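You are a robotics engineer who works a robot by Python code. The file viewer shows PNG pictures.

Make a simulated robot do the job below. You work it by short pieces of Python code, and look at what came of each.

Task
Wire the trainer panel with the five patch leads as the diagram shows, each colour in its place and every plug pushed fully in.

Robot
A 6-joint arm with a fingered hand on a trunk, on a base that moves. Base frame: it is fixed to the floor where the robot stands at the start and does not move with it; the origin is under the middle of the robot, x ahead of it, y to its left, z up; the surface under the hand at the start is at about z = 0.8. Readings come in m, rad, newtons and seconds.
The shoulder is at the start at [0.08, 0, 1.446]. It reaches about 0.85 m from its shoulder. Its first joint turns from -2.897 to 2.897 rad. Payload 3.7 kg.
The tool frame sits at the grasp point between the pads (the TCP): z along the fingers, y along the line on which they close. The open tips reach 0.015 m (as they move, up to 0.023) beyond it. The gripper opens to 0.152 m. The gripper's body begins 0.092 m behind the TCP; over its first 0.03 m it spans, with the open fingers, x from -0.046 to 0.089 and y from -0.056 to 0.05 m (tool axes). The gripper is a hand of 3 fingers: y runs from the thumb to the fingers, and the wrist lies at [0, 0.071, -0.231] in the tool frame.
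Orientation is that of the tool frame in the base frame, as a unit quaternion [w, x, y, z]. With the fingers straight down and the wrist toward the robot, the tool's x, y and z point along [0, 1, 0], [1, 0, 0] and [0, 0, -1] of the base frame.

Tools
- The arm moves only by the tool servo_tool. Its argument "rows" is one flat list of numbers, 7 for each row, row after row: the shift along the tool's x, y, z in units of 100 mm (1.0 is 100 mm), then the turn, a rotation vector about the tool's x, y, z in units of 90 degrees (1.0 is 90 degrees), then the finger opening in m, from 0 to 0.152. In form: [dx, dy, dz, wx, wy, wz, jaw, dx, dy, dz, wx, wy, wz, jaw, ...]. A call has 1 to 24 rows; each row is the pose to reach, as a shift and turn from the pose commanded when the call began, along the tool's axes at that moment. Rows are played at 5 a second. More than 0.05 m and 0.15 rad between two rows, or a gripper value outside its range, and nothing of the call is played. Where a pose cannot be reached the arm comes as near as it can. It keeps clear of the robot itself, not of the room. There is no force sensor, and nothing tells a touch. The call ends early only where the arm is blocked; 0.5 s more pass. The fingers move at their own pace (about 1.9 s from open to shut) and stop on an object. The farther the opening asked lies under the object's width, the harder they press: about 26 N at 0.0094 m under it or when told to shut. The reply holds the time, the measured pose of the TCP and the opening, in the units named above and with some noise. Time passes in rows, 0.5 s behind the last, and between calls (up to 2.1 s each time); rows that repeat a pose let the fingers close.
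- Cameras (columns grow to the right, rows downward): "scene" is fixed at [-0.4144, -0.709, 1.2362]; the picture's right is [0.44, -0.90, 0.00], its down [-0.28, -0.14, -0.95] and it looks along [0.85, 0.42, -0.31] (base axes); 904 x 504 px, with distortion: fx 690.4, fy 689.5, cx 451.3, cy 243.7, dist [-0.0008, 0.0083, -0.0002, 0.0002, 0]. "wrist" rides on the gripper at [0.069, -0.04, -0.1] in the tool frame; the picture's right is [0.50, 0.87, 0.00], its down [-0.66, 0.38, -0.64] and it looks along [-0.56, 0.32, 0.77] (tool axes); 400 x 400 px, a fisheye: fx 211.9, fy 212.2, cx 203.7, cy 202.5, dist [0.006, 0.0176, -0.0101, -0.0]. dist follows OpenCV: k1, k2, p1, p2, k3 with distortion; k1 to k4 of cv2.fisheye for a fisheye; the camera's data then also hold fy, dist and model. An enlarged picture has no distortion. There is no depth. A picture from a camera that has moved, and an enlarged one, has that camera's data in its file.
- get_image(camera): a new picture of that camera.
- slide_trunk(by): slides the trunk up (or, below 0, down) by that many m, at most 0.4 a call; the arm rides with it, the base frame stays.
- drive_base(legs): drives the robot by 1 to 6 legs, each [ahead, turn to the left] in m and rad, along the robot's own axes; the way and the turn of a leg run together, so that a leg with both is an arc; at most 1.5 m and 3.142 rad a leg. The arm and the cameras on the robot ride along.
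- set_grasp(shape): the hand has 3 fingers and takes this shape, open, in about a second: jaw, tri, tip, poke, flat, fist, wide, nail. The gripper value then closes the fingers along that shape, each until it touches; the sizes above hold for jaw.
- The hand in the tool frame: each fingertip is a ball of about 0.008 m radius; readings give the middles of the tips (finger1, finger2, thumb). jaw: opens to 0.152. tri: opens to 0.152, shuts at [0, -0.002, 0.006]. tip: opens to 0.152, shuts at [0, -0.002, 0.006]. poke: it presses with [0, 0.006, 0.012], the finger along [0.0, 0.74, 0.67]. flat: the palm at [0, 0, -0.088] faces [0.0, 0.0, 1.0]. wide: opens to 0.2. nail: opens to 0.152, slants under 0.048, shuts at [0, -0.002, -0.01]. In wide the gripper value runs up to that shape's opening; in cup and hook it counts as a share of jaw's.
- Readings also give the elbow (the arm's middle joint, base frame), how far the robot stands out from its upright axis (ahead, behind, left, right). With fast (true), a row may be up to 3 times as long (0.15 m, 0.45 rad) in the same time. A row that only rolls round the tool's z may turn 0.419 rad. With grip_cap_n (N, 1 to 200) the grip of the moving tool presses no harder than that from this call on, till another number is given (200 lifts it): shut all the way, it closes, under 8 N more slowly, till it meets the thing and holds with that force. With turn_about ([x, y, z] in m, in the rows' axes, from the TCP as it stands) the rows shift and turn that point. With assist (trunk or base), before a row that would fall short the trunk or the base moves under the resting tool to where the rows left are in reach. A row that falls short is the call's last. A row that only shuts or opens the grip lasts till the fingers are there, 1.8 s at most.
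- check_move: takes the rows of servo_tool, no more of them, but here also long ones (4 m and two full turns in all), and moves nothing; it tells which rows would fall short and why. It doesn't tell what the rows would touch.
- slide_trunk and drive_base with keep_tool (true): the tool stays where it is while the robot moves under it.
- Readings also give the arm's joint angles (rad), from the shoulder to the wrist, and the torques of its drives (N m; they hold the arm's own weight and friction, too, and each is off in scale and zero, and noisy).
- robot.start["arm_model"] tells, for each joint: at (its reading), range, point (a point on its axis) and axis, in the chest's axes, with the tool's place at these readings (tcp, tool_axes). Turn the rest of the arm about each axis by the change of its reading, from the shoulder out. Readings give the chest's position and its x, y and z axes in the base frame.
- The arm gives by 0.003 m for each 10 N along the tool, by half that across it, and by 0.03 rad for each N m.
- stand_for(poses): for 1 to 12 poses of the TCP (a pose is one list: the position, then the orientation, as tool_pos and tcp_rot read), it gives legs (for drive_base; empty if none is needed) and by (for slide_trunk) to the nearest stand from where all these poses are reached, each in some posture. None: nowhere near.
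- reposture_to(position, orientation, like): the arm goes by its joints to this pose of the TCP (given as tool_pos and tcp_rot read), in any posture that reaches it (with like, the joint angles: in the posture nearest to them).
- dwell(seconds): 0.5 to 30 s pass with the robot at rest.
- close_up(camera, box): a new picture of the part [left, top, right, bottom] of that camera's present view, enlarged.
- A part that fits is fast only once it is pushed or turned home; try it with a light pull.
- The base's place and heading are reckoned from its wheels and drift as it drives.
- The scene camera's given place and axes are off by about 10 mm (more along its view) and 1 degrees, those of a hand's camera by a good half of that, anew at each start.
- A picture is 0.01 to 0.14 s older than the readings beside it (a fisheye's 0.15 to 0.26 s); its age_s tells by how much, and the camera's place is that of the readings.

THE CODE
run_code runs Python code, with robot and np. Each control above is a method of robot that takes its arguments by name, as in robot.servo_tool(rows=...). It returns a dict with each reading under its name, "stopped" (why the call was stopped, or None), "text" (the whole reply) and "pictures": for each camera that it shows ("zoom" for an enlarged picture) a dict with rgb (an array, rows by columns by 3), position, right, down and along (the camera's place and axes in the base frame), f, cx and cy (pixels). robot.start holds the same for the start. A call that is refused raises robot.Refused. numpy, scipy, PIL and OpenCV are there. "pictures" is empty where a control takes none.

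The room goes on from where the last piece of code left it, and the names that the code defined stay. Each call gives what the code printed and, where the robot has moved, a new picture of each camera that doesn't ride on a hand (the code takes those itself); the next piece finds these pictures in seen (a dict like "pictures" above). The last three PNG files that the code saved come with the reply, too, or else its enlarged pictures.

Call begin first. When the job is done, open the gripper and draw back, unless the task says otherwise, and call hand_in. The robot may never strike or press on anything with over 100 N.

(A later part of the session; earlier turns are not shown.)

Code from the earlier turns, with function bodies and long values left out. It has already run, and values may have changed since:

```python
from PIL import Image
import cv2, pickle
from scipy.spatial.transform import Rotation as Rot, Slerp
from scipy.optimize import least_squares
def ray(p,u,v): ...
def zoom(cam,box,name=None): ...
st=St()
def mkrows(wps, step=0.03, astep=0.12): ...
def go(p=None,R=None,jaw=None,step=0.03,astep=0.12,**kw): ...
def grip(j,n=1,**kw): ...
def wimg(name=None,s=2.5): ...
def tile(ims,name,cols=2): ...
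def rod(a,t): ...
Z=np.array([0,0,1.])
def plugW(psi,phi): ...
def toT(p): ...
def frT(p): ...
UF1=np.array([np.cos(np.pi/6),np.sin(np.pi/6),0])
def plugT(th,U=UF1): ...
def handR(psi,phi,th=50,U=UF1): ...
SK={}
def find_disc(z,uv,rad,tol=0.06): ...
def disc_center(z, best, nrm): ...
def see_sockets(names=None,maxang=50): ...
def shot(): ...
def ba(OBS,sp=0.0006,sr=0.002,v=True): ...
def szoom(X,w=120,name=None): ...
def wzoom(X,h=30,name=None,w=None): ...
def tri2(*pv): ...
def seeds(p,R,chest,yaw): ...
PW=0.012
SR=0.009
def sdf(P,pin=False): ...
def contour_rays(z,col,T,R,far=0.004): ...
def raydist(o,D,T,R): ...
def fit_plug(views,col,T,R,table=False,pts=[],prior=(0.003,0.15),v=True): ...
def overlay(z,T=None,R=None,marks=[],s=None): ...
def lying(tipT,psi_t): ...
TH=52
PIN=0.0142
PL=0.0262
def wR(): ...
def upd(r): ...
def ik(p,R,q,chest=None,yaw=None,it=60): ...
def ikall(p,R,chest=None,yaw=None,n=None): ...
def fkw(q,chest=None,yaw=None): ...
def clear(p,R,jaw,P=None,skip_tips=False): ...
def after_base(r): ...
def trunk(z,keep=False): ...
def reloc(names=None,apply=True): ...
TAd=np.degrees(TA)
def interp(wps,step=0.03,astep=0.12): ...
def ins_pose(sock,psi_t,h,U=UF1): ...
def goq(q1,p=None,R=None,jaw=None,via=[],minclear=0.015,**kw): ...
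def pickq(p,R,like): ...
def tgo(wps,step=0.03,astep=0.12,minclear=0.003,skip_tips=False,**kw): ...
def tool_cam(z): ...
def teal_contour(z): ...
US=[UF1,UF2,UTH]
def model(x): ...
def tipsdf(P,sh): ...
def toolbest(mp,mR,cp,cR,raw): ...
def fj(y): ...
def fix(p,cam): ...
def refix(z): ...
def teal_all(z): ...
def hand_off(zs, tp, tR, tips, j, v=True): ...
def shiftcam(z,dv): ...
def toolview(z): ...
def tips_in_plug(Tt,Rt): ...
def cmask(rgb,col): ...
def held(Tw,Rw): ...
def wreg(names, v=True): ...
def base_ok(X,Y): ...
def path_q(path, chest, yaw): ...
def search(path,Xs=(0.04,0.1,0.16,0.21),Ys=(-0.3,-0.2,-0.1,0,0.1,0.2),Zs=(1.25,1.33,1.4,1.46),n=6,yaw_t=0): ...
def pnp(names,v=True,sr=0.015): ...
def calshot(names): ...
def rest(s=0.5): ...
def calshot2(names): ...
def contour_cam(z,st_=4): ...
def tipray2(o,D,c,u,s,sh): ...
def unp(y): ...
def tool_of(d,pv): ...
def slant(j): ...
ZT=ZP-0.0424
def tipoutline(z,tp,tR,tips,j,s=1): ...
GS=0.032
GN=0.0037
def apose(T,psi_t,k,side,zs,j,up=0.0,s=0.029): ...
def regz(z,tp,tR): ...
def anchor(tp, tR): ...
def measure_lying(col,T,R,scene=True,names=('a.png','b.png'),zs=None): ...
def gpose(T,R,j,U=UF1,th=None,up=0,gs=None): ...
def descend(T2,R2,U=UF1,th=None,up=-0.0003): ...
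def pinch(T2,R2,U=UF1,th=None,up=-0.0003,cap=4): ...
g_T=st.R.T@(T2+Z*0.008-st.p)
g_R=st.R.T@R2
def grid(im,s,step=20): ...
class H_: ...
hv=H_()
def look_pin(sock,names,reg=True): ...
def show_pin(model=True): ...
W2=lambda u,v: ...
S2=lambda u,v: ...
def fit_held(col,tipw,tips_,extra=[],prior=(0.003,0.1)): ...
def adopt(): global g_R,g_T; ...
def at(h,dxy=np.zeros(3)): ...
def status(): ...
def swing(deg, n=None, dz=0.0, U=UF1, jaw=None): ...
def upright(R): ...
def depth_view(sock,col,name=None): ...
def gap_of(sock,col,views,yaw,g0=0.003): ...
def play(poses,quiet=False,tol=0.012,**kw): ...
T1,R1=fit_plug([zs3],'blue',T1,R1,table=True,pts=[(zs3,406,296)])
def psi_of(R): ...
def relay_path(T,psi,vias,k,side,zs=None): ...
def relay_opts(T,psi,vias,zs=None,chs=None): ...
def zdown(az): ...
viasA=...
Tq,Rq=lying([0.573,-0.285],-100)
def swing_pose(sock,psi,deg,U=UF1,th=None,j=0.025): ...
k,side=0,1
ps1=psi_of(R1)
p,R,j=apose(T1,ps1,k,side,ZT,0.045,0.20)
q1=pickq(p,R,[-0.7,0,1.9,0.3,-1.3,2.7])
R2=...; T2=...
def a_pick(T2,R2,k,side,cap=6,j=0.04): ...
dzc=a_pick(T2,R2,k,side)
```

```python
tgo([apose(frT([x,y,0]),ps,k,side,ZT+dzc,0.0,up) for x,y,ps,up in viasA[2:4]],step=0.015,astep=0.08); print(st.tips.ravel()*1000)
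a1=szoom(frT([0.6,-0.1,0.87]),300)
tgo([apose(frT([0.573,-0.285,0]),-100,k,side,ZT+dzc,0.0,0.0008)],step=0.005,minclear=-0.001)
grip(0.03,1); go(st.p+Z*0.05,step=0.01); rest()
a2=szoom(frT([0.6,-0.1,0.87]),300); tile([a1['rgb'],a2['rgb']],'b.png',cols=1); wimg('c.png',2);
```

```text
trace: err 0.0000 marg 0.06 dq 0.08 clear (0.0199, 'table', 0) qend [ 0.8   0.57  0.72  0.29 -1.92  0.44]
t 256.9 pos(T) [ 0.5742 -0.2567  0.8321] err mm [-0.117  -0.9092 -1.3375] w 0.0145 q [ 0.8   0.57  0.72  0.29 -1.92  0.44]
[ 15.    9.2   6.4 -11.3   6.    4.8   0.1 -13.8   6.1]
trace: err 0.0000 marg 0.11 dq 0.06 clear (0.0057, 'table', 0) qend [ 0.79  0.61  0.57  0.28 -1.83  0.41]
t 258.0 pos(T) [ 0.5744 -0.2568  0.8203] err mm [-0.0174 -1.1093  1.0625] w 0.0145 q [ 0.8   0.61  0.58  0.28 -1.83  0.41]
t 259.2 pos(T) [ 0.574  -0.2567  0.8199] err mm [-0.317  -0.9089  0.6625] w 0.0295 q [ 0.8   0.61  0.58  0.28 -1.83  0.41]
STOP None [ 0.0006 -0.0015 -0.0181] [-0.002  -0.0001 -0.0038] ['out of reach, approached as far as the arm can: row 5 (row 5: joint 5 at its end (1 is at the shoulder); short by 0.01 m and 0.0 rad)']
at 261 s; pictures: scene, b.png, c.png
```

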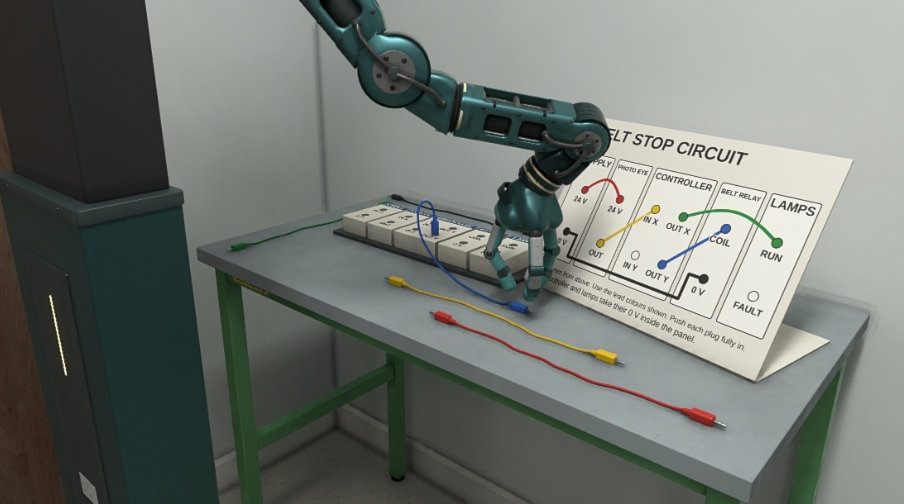

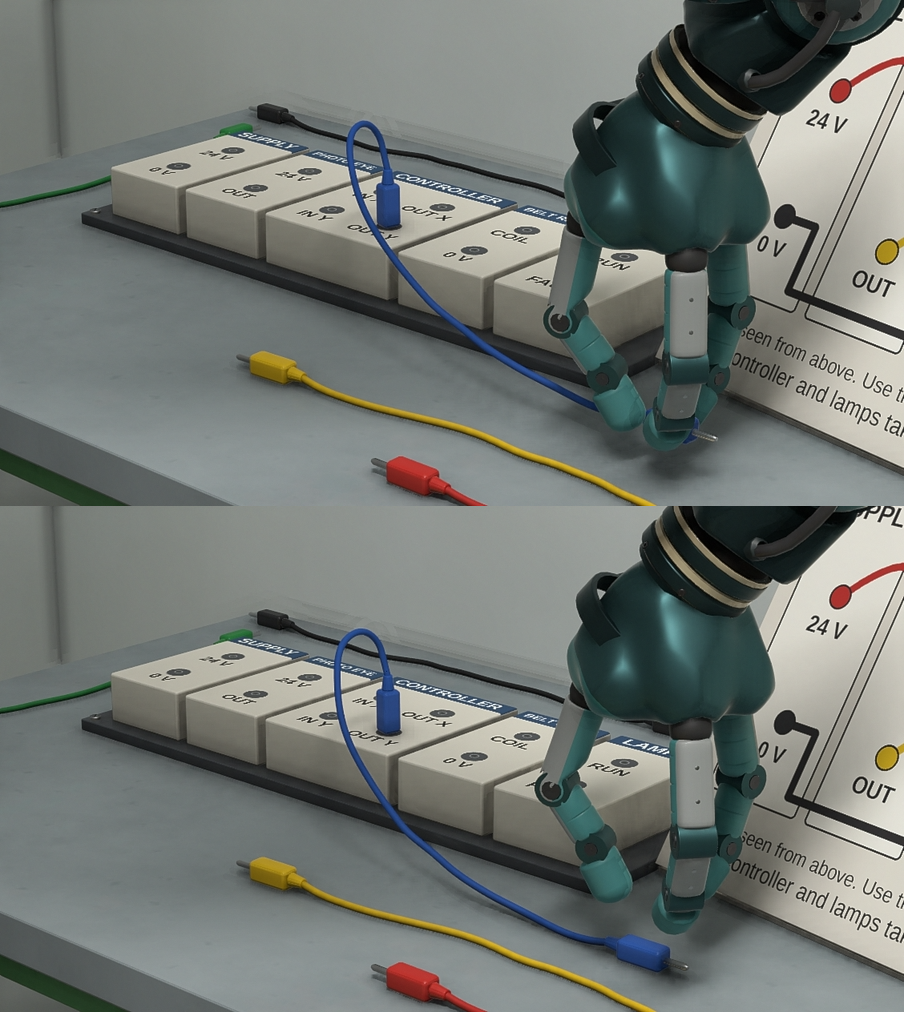

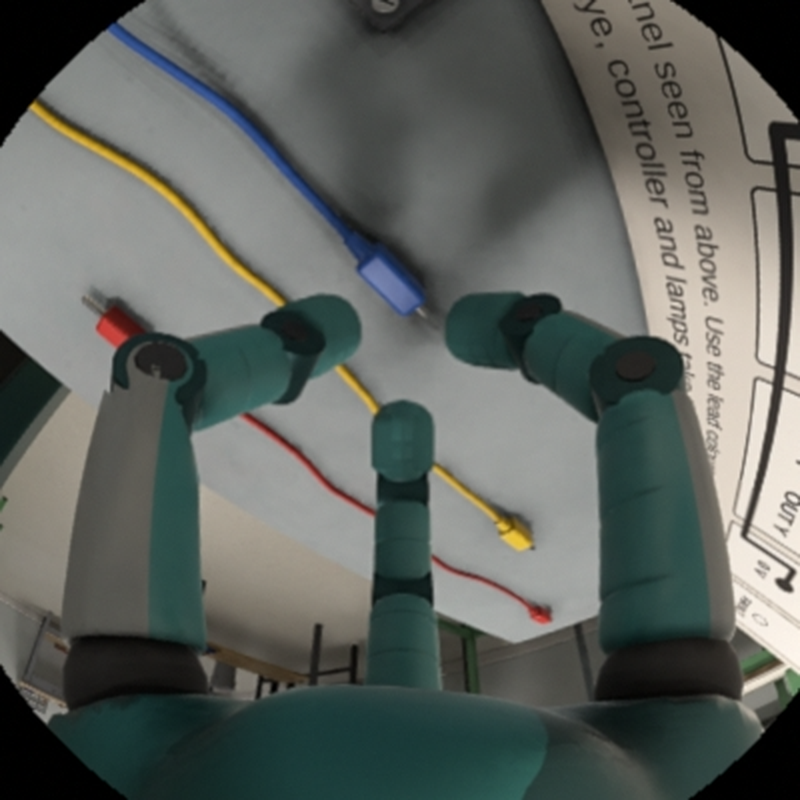

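```python
def scene_fit(col,tipT,psi,zs=None,name='b.png'):
    T,R=lying(tipT,psi); T[2]=(ZT if zs is None else zs)+PW/2
    for it in range(2):
        z=szoom(T-R[:,0]*0.025,70); T,R=fit_plug([z],col,T,R,table=True,prior=(0.01,0.4),v=it==1)
    if name: Image.fromarray(overlay(z,T,R)).save(name)
    return T,R
Tb,Rb=scene_fit('blue',[0.57,-0.28],-95)
def full_path(T,R,sock,psi,U=UF1,th=None,sw=20):
    g=gpose(T,R,0.03,U,th); th_=TH if th is None else th
    ip=lambda h:gpose(SK[sock]+Z*h,plugW(psi+TAd,90),0.0,U,th)
    return interp([gpose(T,R,0.03,U,th,up=0.02,gs=GS+0.035),g,(g[0]+Z*0.08,g[1],0),ip(0.06),ip(-0.008),swing_pose(sock,psi,sw,U,th)],0.06,0.2)
for psi in (-122,-128):
    pth=full_path(Tb,Rb,'COIL',psi); print(psi,min(clear(*p,skip_tips=True) for p in pth)); search(pth,Xs=(0.2018,),Ys=(0.0055,),Zs=(1.42,1.44,1.46,1.475),n=4)
```

```text
fit n [148] rms mm 0.24 tip(T) [ 0.5815 -0.2729  0.8055] psi_t -88.0 a [-0.232  -0.9727  0.    ]
-122 (0.005, 'panel', 15)
0.42 0.2018 0.0055 1.475 0.33 [ 0.24 -0.1   1.33 -0.47 -0.56  2.38] [ 0.36  0.18  1.26  0.66 -0.76  2.59]
0.36 0.2018 0.0055 1.46 0.32 [ 0.24 -0.12  1.41 -0.43 -0.61  2.33] [ 0.36  0.17  1.33  0.63 -0.81  2.64]
0.3 0.2018 0.0055 1.44 0.3 [ 0.24 -0.14  1.51 -0.39 -0.69  2.28] [ 0.36  0.16  1.42  0.59 -0.87  2.7 ]
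0.25 0.2018 0.0055 1.42 0.29 [ 0.24 -0.16  1.61 -0.36 -0.76  2.24] [ 0.36  0.16  1.51  0.55 -0.94  2.75]
-128 (0.005, 'panel', 15)
0.24 0.2018 0.0055 1.475 0.38 [ 0.24 -0.1   1.33 -0.47 -0.56  2.38] [ 0.34  0.15  1.31  0.55 -0.69  2.76]
0.2 0.2018 0.0055 1.46 0.36 [ 0.24 -0.12  1.41 -0.43 -0.61  2.33] [ 0.34  0.14  1.38  0.52 -0.75  2.81]
0.14 0.2018 0.0055 1.44 0.35 [ 0.24 -0.14  1.51 -0.39 -0.69  2.28] [ 0.34  0.13  1.47  0.48 -0.82  2.86]
0.1 0.2018 0.0055 1.42 0.33 [ 0.24 -0.16  1.61 -0.36 -0.76  2.24] [ 0.34  0.13  1.55  0.45 -0.89  2.91]
at 261 s; pictures: b.png
```

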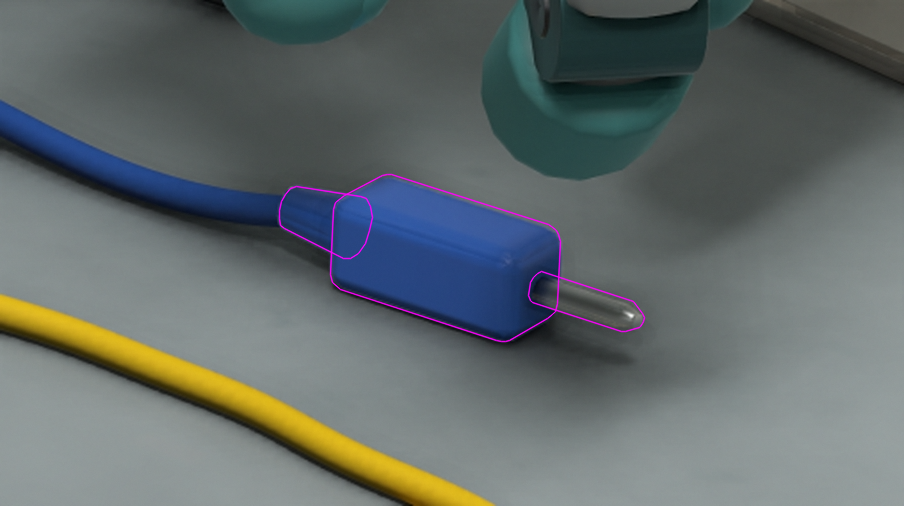

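```python
trunk(1.474)
def to_hover(T,R,like,U=UF1,th=None,hi=0.10,via=[]):
    p,Rh,j=gpose(T,R,0.03,U,th,up=hi,gs=GS+0.035); q1=pickq(p,Rh,like)
    if q1 is None: print('no ik'); return False
    return goq(q1,p,Rh,jaw=0.03,via=via) and tgo([gpose(T,R,0.03,U,th,up=0.02,gs=GS+0.035)],step=0.015)
if to_hover(Tb,Rb,[0.24,-0.1,1.33,-0.47,-0.56,2.38]): T2,R2=measure_lying('blue',Tb,Rb)
```

```text
base(T) [0.2018 0.0055 0.    ] yaw_t -0.0 chest z 1.4734 tcp(T) [ 0.5761 -0.2581  0.8847] stopped None
trace: err 0.0001 marg 0.06 dq 0.12 clear (0.0316, 'table', 12) qend [ 0.22 -0.17  1.73 -0.34 -0.86  2.21]
t 265.7 pos(T) [ 0.5783 -0.2065  0.9225] err mm [-0.4459  1.9875  0.5485] w 0.0306 q [ 0.22 -0.18  1.73 -0.33 -0.86  2.2 ]
trace: err 0.0000 marg 0.60 dq 0.07 clear (0.005, 'panel', 15) qend [ 0.22 -0.1   1.34 -0.49 -0.57  2.4 ]
t 267.4 pos(T) [ 0.5775 -0.2074  0.8431] err mm [-1.4471  1.2891  1.1485] w 0.0306 q [ 0.23 -0.1   1.34 -0.47 -0.57  2.39]
fit n [148] rms mm 0.21 tip(T) [ 0.5815 -0.2729  0.8055] psi_t -88.1 a [-0.2335 -0.9724  0.    ]
hand off right/up mm [ 0.1095 -0.6929] n 124 rms 0.41
hand true-minus-read (T) mm [ 0.9846  0.5992 -1.2113] left over [-0.0232 -0.0385  0.    ]
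fit n [237] rms mm 0.15 tip(T) [ 0.5801 -0.2735  0.8067] psi_t -89.0 a [-0.2483 -0.9687  0.    ]
axis z in command terms 0.8055
at 268 s; pictures: scene, b.png, a.png
```

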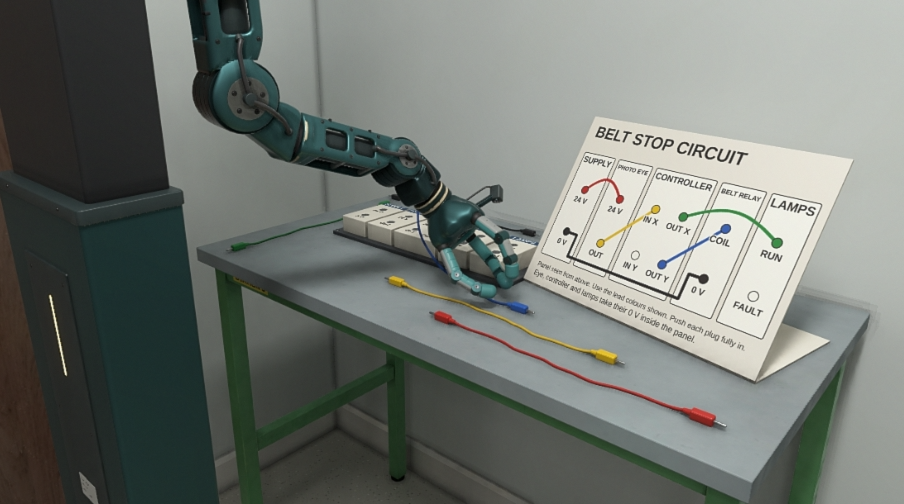

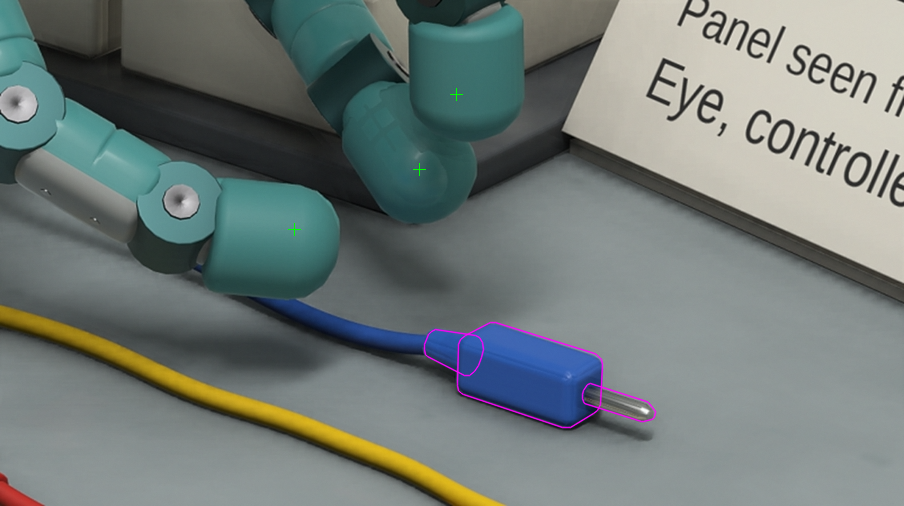

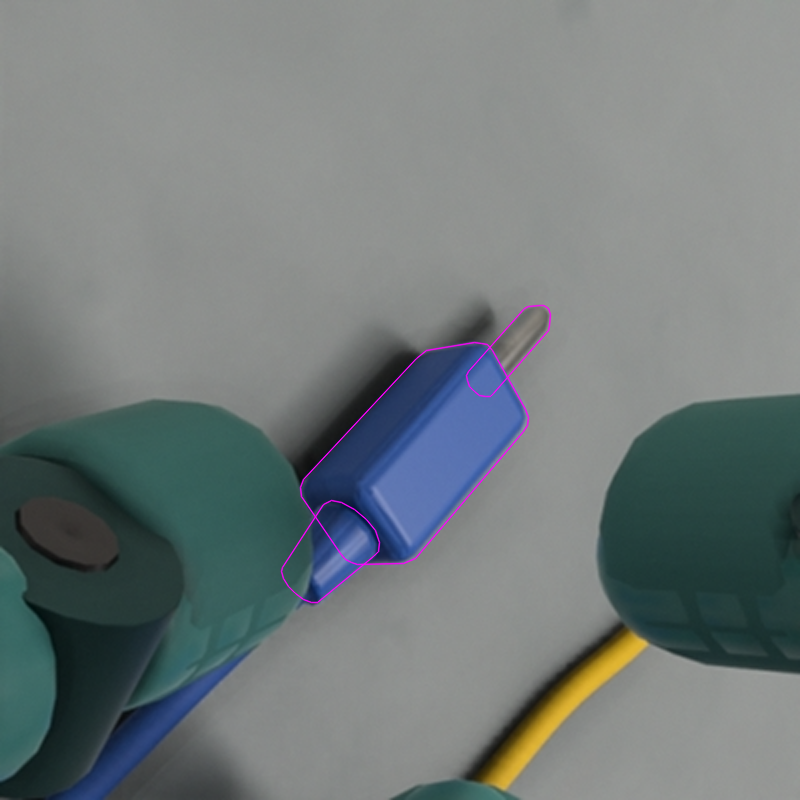

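```python
def b_pick(T2,R2,U=UF1,th=None,up=-0.0003):
    global g_T,g_R
    if not descend(T2,R2,U,th,up): return False
    pinch(T2,R2,U,th,up); g_T=st.R.T@(T2-st.p); g_R=st.R.T@R2
    go(st.p+Z*0.008,step=0.004,quiet=True); grip(0.0,2,grip_cap_n=7,quiet=True); print('w',st.r['width'],'tips',st.tips.ravel()*1000)
    k=[i for i in range(3) if np.linalg.norm(US[i]-U)>0.1]; d=np.linalg.norm(st.tips[k[0]]-st.tips[k[1]]); print('side distance',d); return d>0.021
if b_pick(T2,R2):
    a0=overlay(zoom('wrist',[160,120,250,210]),s=1)
    Rv=plugW(-125+TAd,90)
    tgo([(st.p+Z*0.08,st.R,0.0),held(frT([0.62,-0.13,0.90]),plugW(-110+TAd,65)),held(SK['COIL']+frT([-0.03,-0.02,0.05]),Rv),held(SK['COIL']+Z*0.025,Rv)],step=0.015,astep=0.07); rest(); print(st.tips.ravel()*1000)
    tile([a0,overlay(zoom('wrist',[160,120,250,210]),s=1)],'a.png'); szoom(SK['COIL']+frT([0,0.03,0.06]),260,'b.png')
```

```text
trace: err 0.0001 marg 0.63 dq 0.04 clear (0.0032, 'panel', 15) qend [ 0.35 -0.02  1.16 -0.43 -0.44  2.3 ]
t 269.8 pos(T) [ 0.5799 -0.2413  0.822 ] err mm [0.1138 2.1681 1.1532] w 0.0248 q [ 0.36 -0.02  1.17 -0.41 -0.44  2.27]
tips [  9.5   5.9   4.1 -12.8   7.    3.6  -0.3 -15.1   5.4]
t 272.8 pos(T) [ 0.5796 -0.2404  0.8199] err mm [-0.4007  1.1553  1.7127] w 0.0171 q [ 0.35 -0.02  1.15 -0.43 -0.43  2.3 ]
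tips [  8.4   5.3   3.3 -11.9   7.5   4.6  -0.3 -15.1   5.4]
w 0.0149 tips [  5.2   3.7   0.9 -11.5   7.4   4.8  -0.3 -15.1   5.4]
side distance 0.025140604606890424
trace: err 0.0000 marg 0.57 dq 0.08 clear (0.0165, 'panel', 15) qend [ 0.53  0.14  1.25  1.17 -0.83  2.34]
t 282.1 pos(T) [ 0.7165 -0.0619  0.901 ] err mm [-0.5357  1.1885  1.7631] w 0.0143 q [ 0.53  0.14  1.25  1.18 -0.83  2.33]
[  5.2   3.7   0.9 -12.    7.    4.6  -0.8 -14.    4.4]
at 283 s; pictures: scene, a.png, b.png
```

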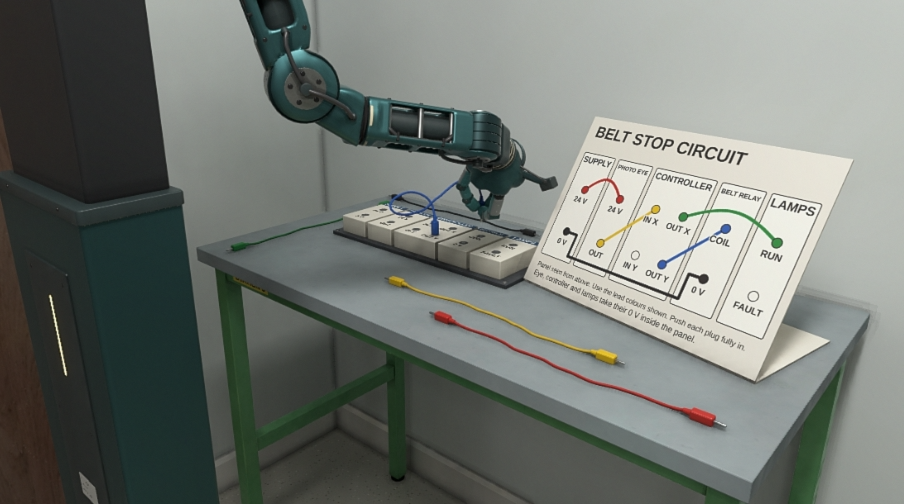

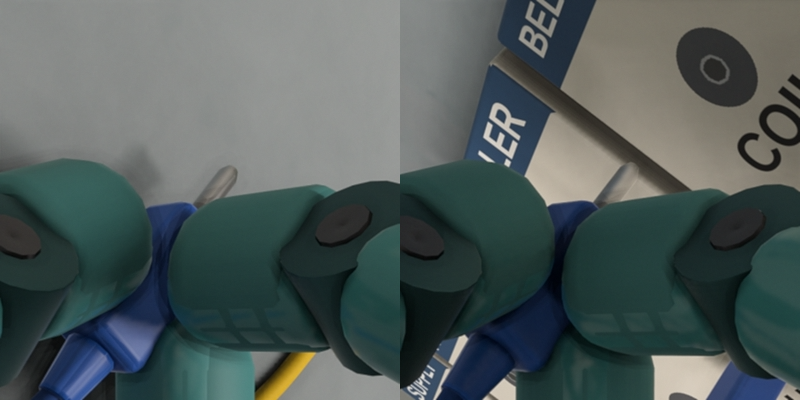

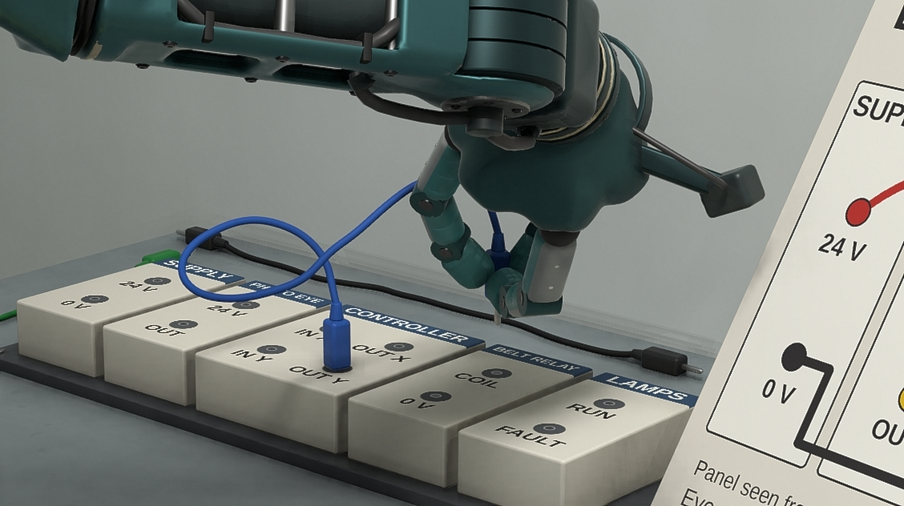

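```python
def look_full(sock,names):
    look_pin(sock,names); w=regz(fix(wimg(),'wrist'),hv.tp,hv.tR)
    hv.extra=[regz(wzoom(hv.tp+hv.tR@(g_T-g_R[:,0]*0.035),45,w=w),hv.tp,hv.tR),szoom(hv.tp+Z*0.003,70)]
tgo([held(SK['COIL']+Z*0.010,Rv)],step=0.006)
look_full('COIL',['COIL','B0','OUTX','RUN','FAULT','INX']); show_pin(False)
```

```text
trace: err 0.0001 marg 0.69 dq 0.03 clear (0.0228, 'diagram', 19) qend [ 0.53  0.16  1.16  1.22 -0.8   2.25]
t 283.8 pos(T) [ 0.7167 -0.0627  0.8846] err mm [-0.537   0.3885  0.3631] w 0.0143 q [ 0.54  0.16  1.16  1.23 -0.81  2.24]
pnp ['COIL', 'RUN'] rot(T) deg [ 0.0259  0.0021 -0.0212] cam shift [-0.2557 -1.2295  1.3802] rms mrad 0.00 tcp true-cmd (T) [-1.0677 -1.1731  2.1733]
at 284 s; pictures: scene, a.png, b.png
```

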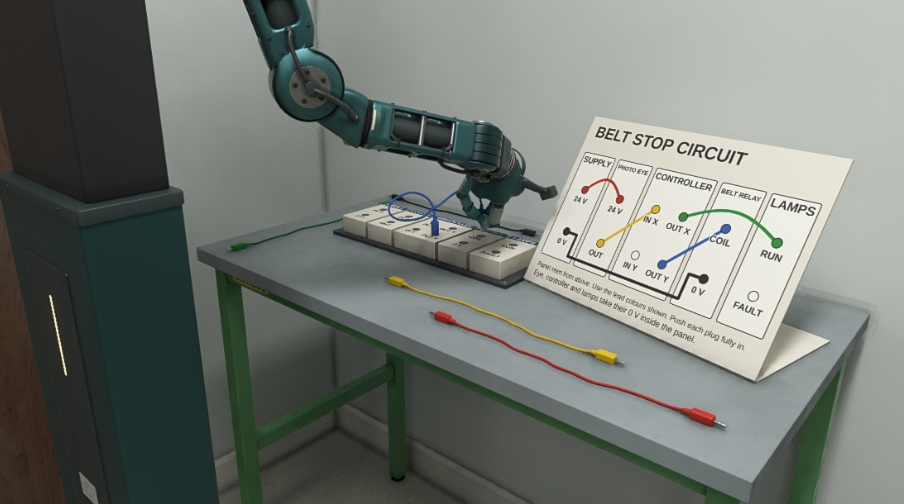

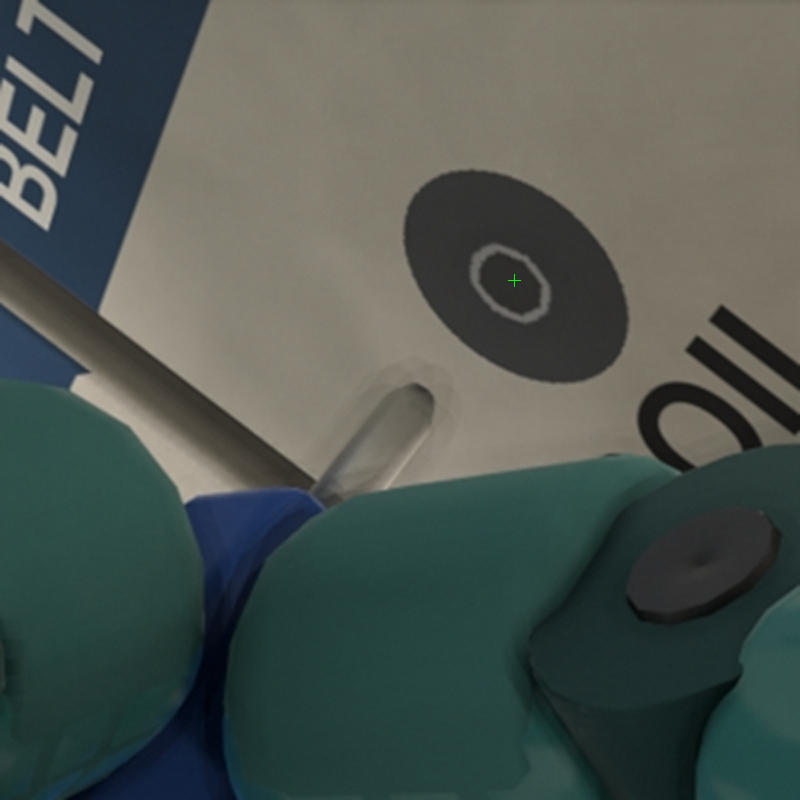

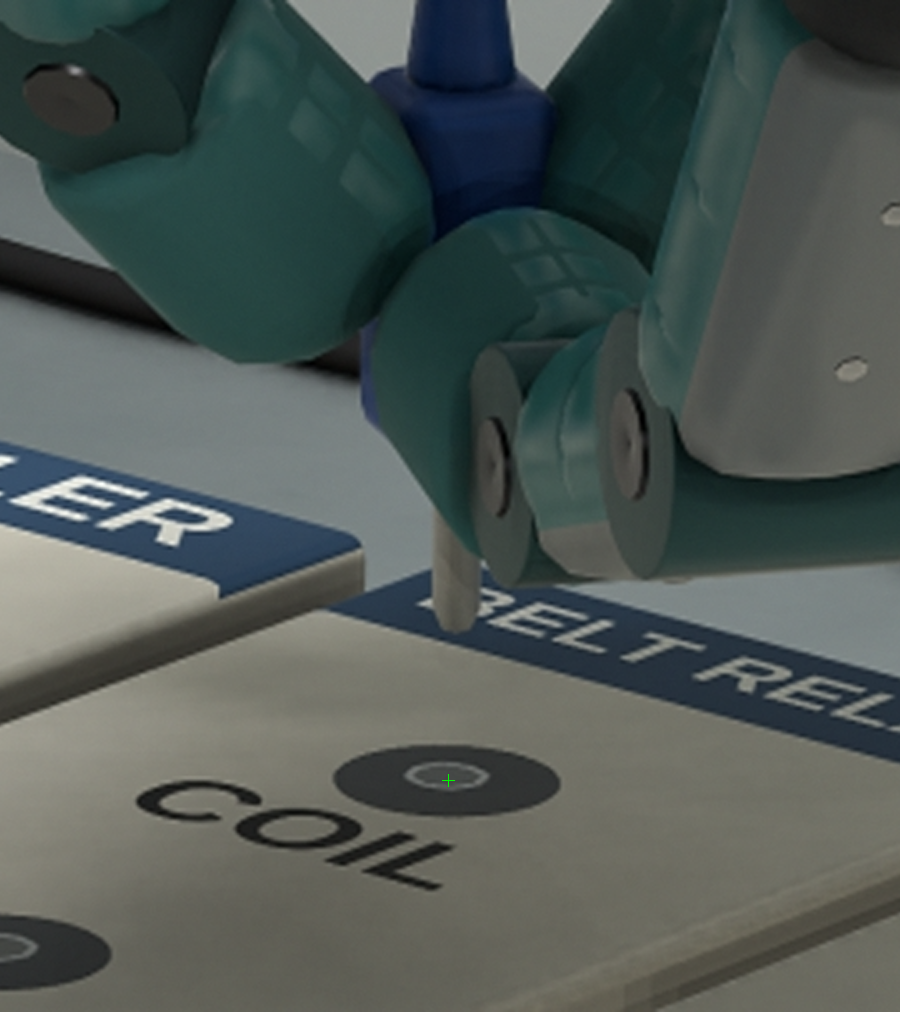

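```python
fit_held('blue',(423,392),(457,629),hv.extra); ov=overlay(hv.extra[0],hv.T,hv.R,s=1)
adopt(); play(mkrows([at(0.006),at(0.002)],0.002,0.02))
look_pin('COIL',['COIL','B0','OUTX','RUN','FAULT']); print('pred tip-socket',toT(hv.T-SK['COIL'])*1000,toT(hv.R[:,0])); show_pin(); Image.fromarray(ov).save('c.png')
```

```text
tip-socket (T) mm [ 0.01   -0.4861 11.346 ] miss [0.02 0.02]
fit n [56, 13, 20, 20] rms mm 0.43 tip(T) [ 0.7246 -0.0529  0.8531] psi_t -136.0 a [-0.1366 -0.0746 -0.9878]
fit tip-socket (T) [ 0.0117 -0.4021 11.2259] axis(T) [-0.1119 -0.1082 -0.9878] turn in hand deg [ 8.8845 -9.1917 -1.058 ]
anchor shift(T) mm [-1.0677 -1.1731  2.1733] deg [ 0.1545 -0.2452  0.1688]
t 286.8 pos(T) [ 0.712  -0.0651  0.8732] err mm [ 0.0065  2.1558 -1.4326] w 0.0143 q [ 0.61  0.22  0.91  1.57 -0.89  1.91]
pnp ['RUN', 'FAULT'] rot(T) deg [ 0.0012  0.13   -0.1771] cam shift [-0.0595  0.2652 -0.1557] rms mrad 0.01 tcp true-cmd (T) [ 0.4082  1.4875 -0.6139]
pred tip-socket [0.3538 1.3877 1.3176] [-0.003  -0.0022 -1.    ]
at 287 s; pictures: scene, a.png, b.png, c.png
```

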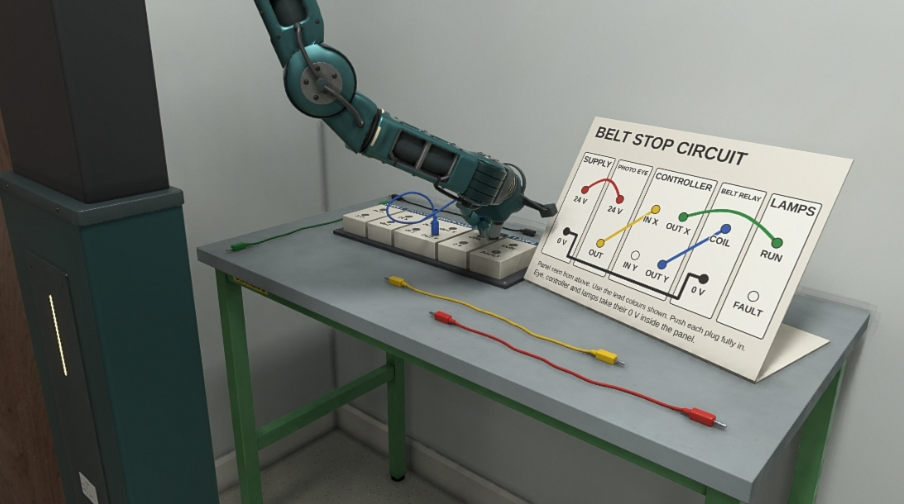

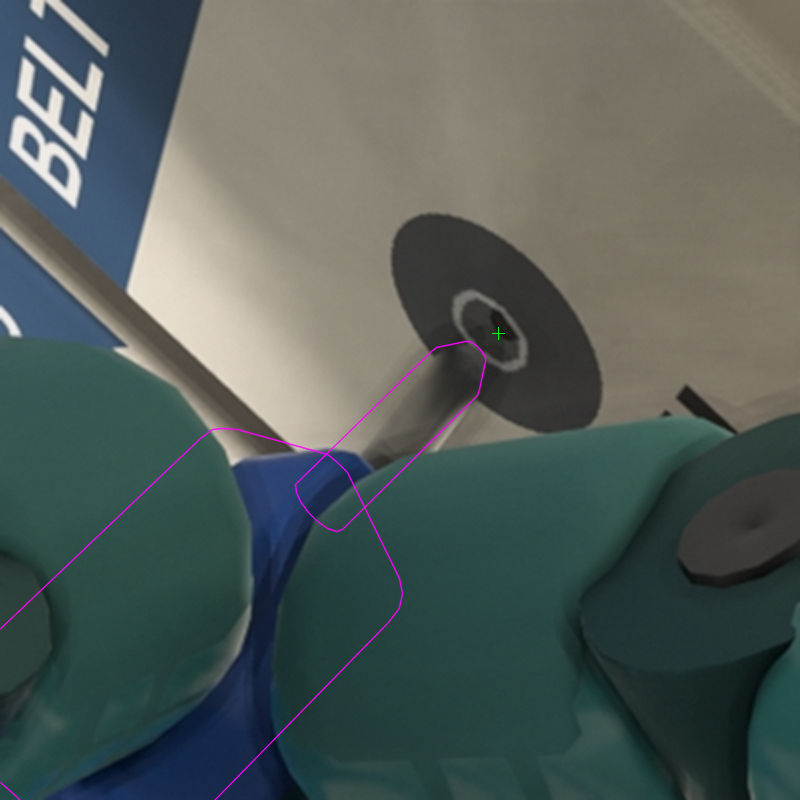

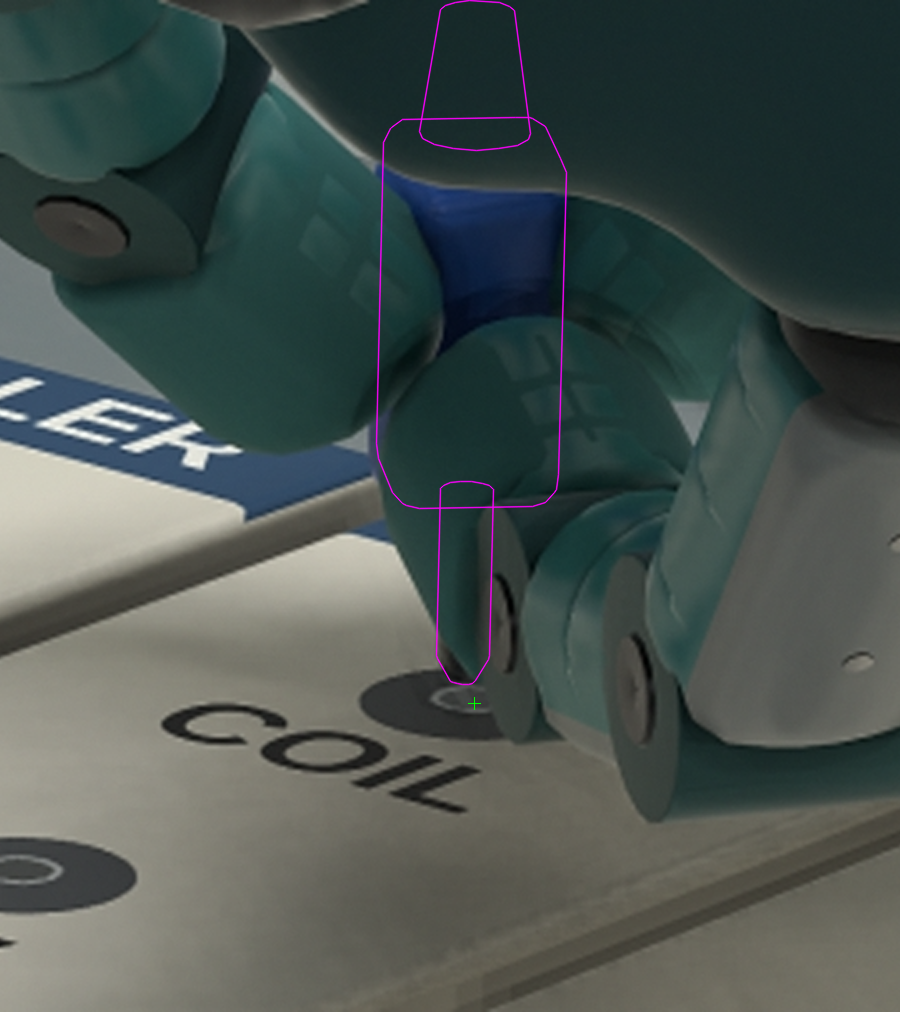

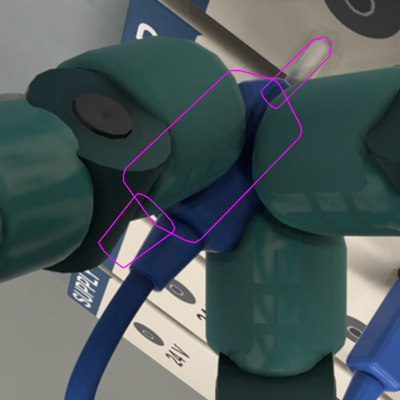

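```python
hh=cv2.cvtColor(hv.zw['rgb'],cv2.COLOR_RGB2HSV); print('label',hh[20,80],hh[160,15],'plug',hh[240,140],hh[370,100]); hh=cv2.cvtColor(hv.zs['rgb'],cv2.COLOR_RGB2HSV); print('label',hh[235,370],'plug',hh[120,470])
GATES=((0.012,0.002),(0.004,0.0006),(0.0012,0.0002))
def fit_plug(views,col,T,R,table=False,pts=[],prior=(0.003,0.15),v=True,gates=None,axpts=[]):
    T0,R0=T.copy(),R.copy()
    def pose(x):
        if table: Rn=rod(Z,x[2])@R0; c=T0-R0[:,0]*0.028+np.r_[x[:2],0]
        else: Rn=R0@Rot.from_rotvec(x[3:]).as_matrix(); c=T0-R0[:,0]*0.028+x[:3]
        return c+Rn[:,0]*0.028,Rn
    x=np.zeros(3 if table else 6); CR=[contour_rays(z,col,T,R) for z in views]
    for far,fs in (gates or GATES):
        T,R=pose(x); use=[]
        for z,cr in zip(views,CR):
            if cr is None: continue
            c,o,D=cr; s,px=raydist(o,D,T,R); k=(np.abs(s)<far)&(px>-(PIN+PL+SR*0.8)); use.append((o,D[k],0.5*np.linalg.norm(T-o)/z['f']))
        def f(x):
            T,R=pose(x); res=[(raydist(o,D,T,R)[0]+e) for o,D,e in use if len(D)]
            for z,u,v_ in pts:
                o,d=ray(z,u,v_); res+=[np.cross(T-o,d)]*25
            for z,u,v_ in axpts:
                o,d=ray(z,u,v_); nn=np.cross(d,R[:,0]); res+=[np.array([(T-o)@nn/np.linalg.norm(nn)])]*25
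            pr=x/np.r_[[prior[0]]*(2 if table else 3),[prior[1]]*(1 if table else 3)]*0.0003
            return np.concatenate(res+[pr])
        s=least_squares(f,x,loss='soft_l1',f_scale=fs,x_scale=np.r_[[0.001]*(2 if table else 3),[0.05]*(1 if table else 3)],max_nfev=30); x=s.x
    T,R=pose(x)
    if v: print('fit n',[len(u[1]) for u in use],'rms mm %.2f'%(np.sqrt(np.mean(s.fun**2))*1000),'tip(T)',toT(T),'psi_t %.1f'%psi_of(R),'a(T)',toT(R[:,0]))
    return T,R
def cmask(rgb,col):
    b=cv2.GaussianBlur(rgb,(0,0),0.7); h=cv2.cvtColor(b,cv2.COLOR_RGB2HSV).astype(int); H,S,V=h[...,0],h[...,1],h[...,2]; C=b.max(2).astype(int)-b.min(2)
    fing=(H>=78)&(H<=101)&(S>55)&(C>8)
    m={'blue':(H>108)&(H<125)&(C>26),'yellow':(H>15)&(H<34)&(C>50)&(S>130),'red':((H<8)|(H>170))&(C>36),'green':(H>48)&(H<76)&(C>22),'black':(V<52)&(S<70)}[col]
    return m,fing
def fit_held(col,tipw,tips_,axpts=[],prior=(0.003,0.03)):
    X,m=tri2(W2(*tipw),S2(*tips_)); print('tip-socket (T) mm',toT(X-SK[hv.sock])*1000,'miss',m)
    Rw=hv.tR@g_R
    hv.T,hv.R=fit_plug([hv.zw,hv.zs]+hv.extra,col,X,Rw,pts=[W2(*tipw),S2(*tips_)],prior=prior,gates=((0.0018,0.0003),(0.001,0.0002),(0.0006,0.0002)),axpts=axpts)
    d=np.degrees(Rot.from_matrix(Rw.T@hv.R).as_rotvec()); print('fit tip-socket (T)',toT(hv.T-SK[hv.sock])*1000,'axis(T)',toT(hv.R[:,0]),'turn in hand deg',d)
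    tile([overlay(hv.extra[0],hv.T,hv.R,s=1),overlay(hv.extra[1],hv.T,hv.R,s=1)[:400,252:652]],'c.png'); return np.abs(d).max()<6
g_R=plugT(TH); anchor(hv.tp,hv.tR)
play(mkrows([(st.p+Z*0.004,st.R,0.0),held(SK['COIL']+Z*0.010,Rv)],0.003,0.03))
look_full('COIL',['COIL','B0','OUTX','RUN','FAULT']); show_pin()
```

```text
label [105  96  69] [106 116 123] plug [110 157 114] [109 184  75]
label [106 120 104] plug [109 183  67]
anchor shift(T) mm [ 0.4082  1.4875 -0.6139] deg [-0.0766  0.2008 -0.1514]
t 289.4 pos(T) [ 0.7153 -0.063   0.8848] err mm [-0.8092  0.7251 -0.4542] w 0.0143 q [ 0.53  0.16  1.16  1.23 -0.81  2.25]
pnp ['COIL', 'RUN'] rot(T) deg [ 0.0037 -0.0052  0.0602] cam shift [ 0.3539 -0.9888  0.6828] rms mrad 0.00 tcp true-cmd (T) [-0.3753 -0.4956  0.6464]
at 290 s; pictures: scene, a.png, b.png
```

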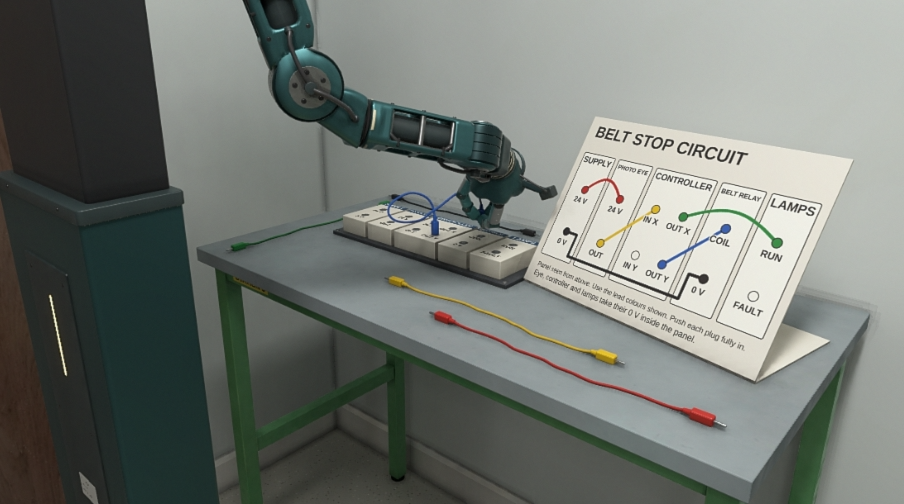

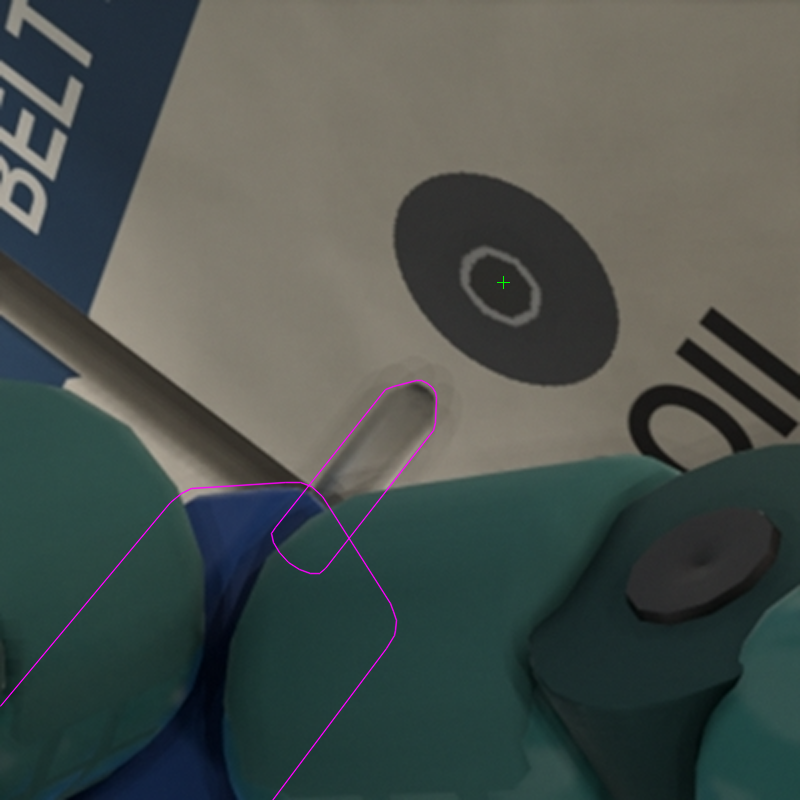

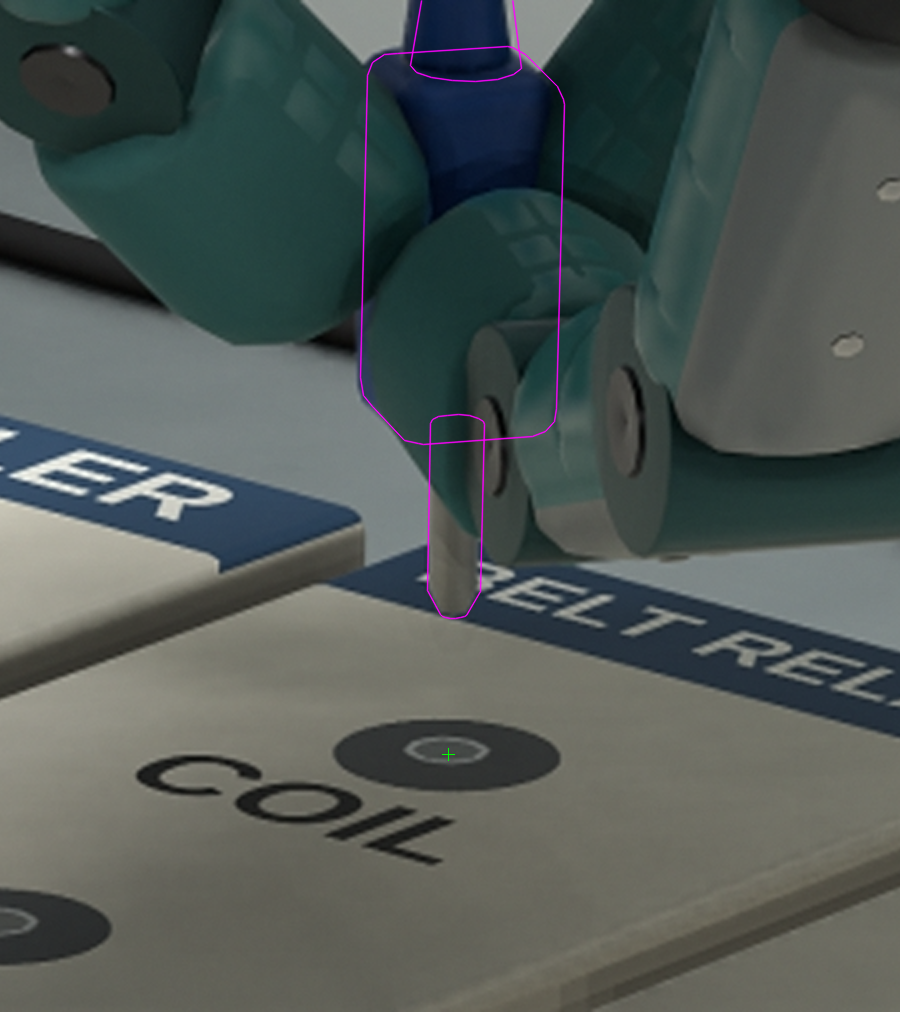

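```python
if fit_held('blue',(423,391),(454,615)):
    adopt(); play(mkrows([at(0.006),at(0.002)],0.002,0.02))
    look_pin('COIL',['COIL','B0','OUTX','RUN','FAULT']); print('pred tip-socket',toT(hv.T-SK['COIL'])*1000,toT(hv.R[:,0])); show_pin()
```

```text
tip-socket (T) mm [-0.3314 -0.472  10.6118] miss [0.04 0.04]
fit n [58, 59, 52, 28] rms mm 0.15 tip(T) [ 0.7241 -0.053   0.8526] psi_t -36.6 a(T) [ 0.0121 -0.009  -0.9999]
fit tip-socket (T) [-0.4594 -0.5512 10.7458] axis(T) [ 0.0121 -0.009  -0.9999] turn in hand deg [-0.4353 -0.0903  0.8228]
anchor shift(T) mm [-0.3753 -0.4956  0.6464] deg [ 0.0085 -0.0705  0.2275]
t 291.2 pos(T) [ 0.7168 -0.0617  0.8762] err mm [ 0.5883  1.9853 -0.9517] w 0.0143 q [ 0.53  0.18  1.1   1.24 -0.8   2.22]
few []
pred tip-socket [-0.504   0.5587  1.209 ] [-0.0053 -0.001  -1.    ]
at 292 s; pictures: scene, c.png, a.png, b.png
```

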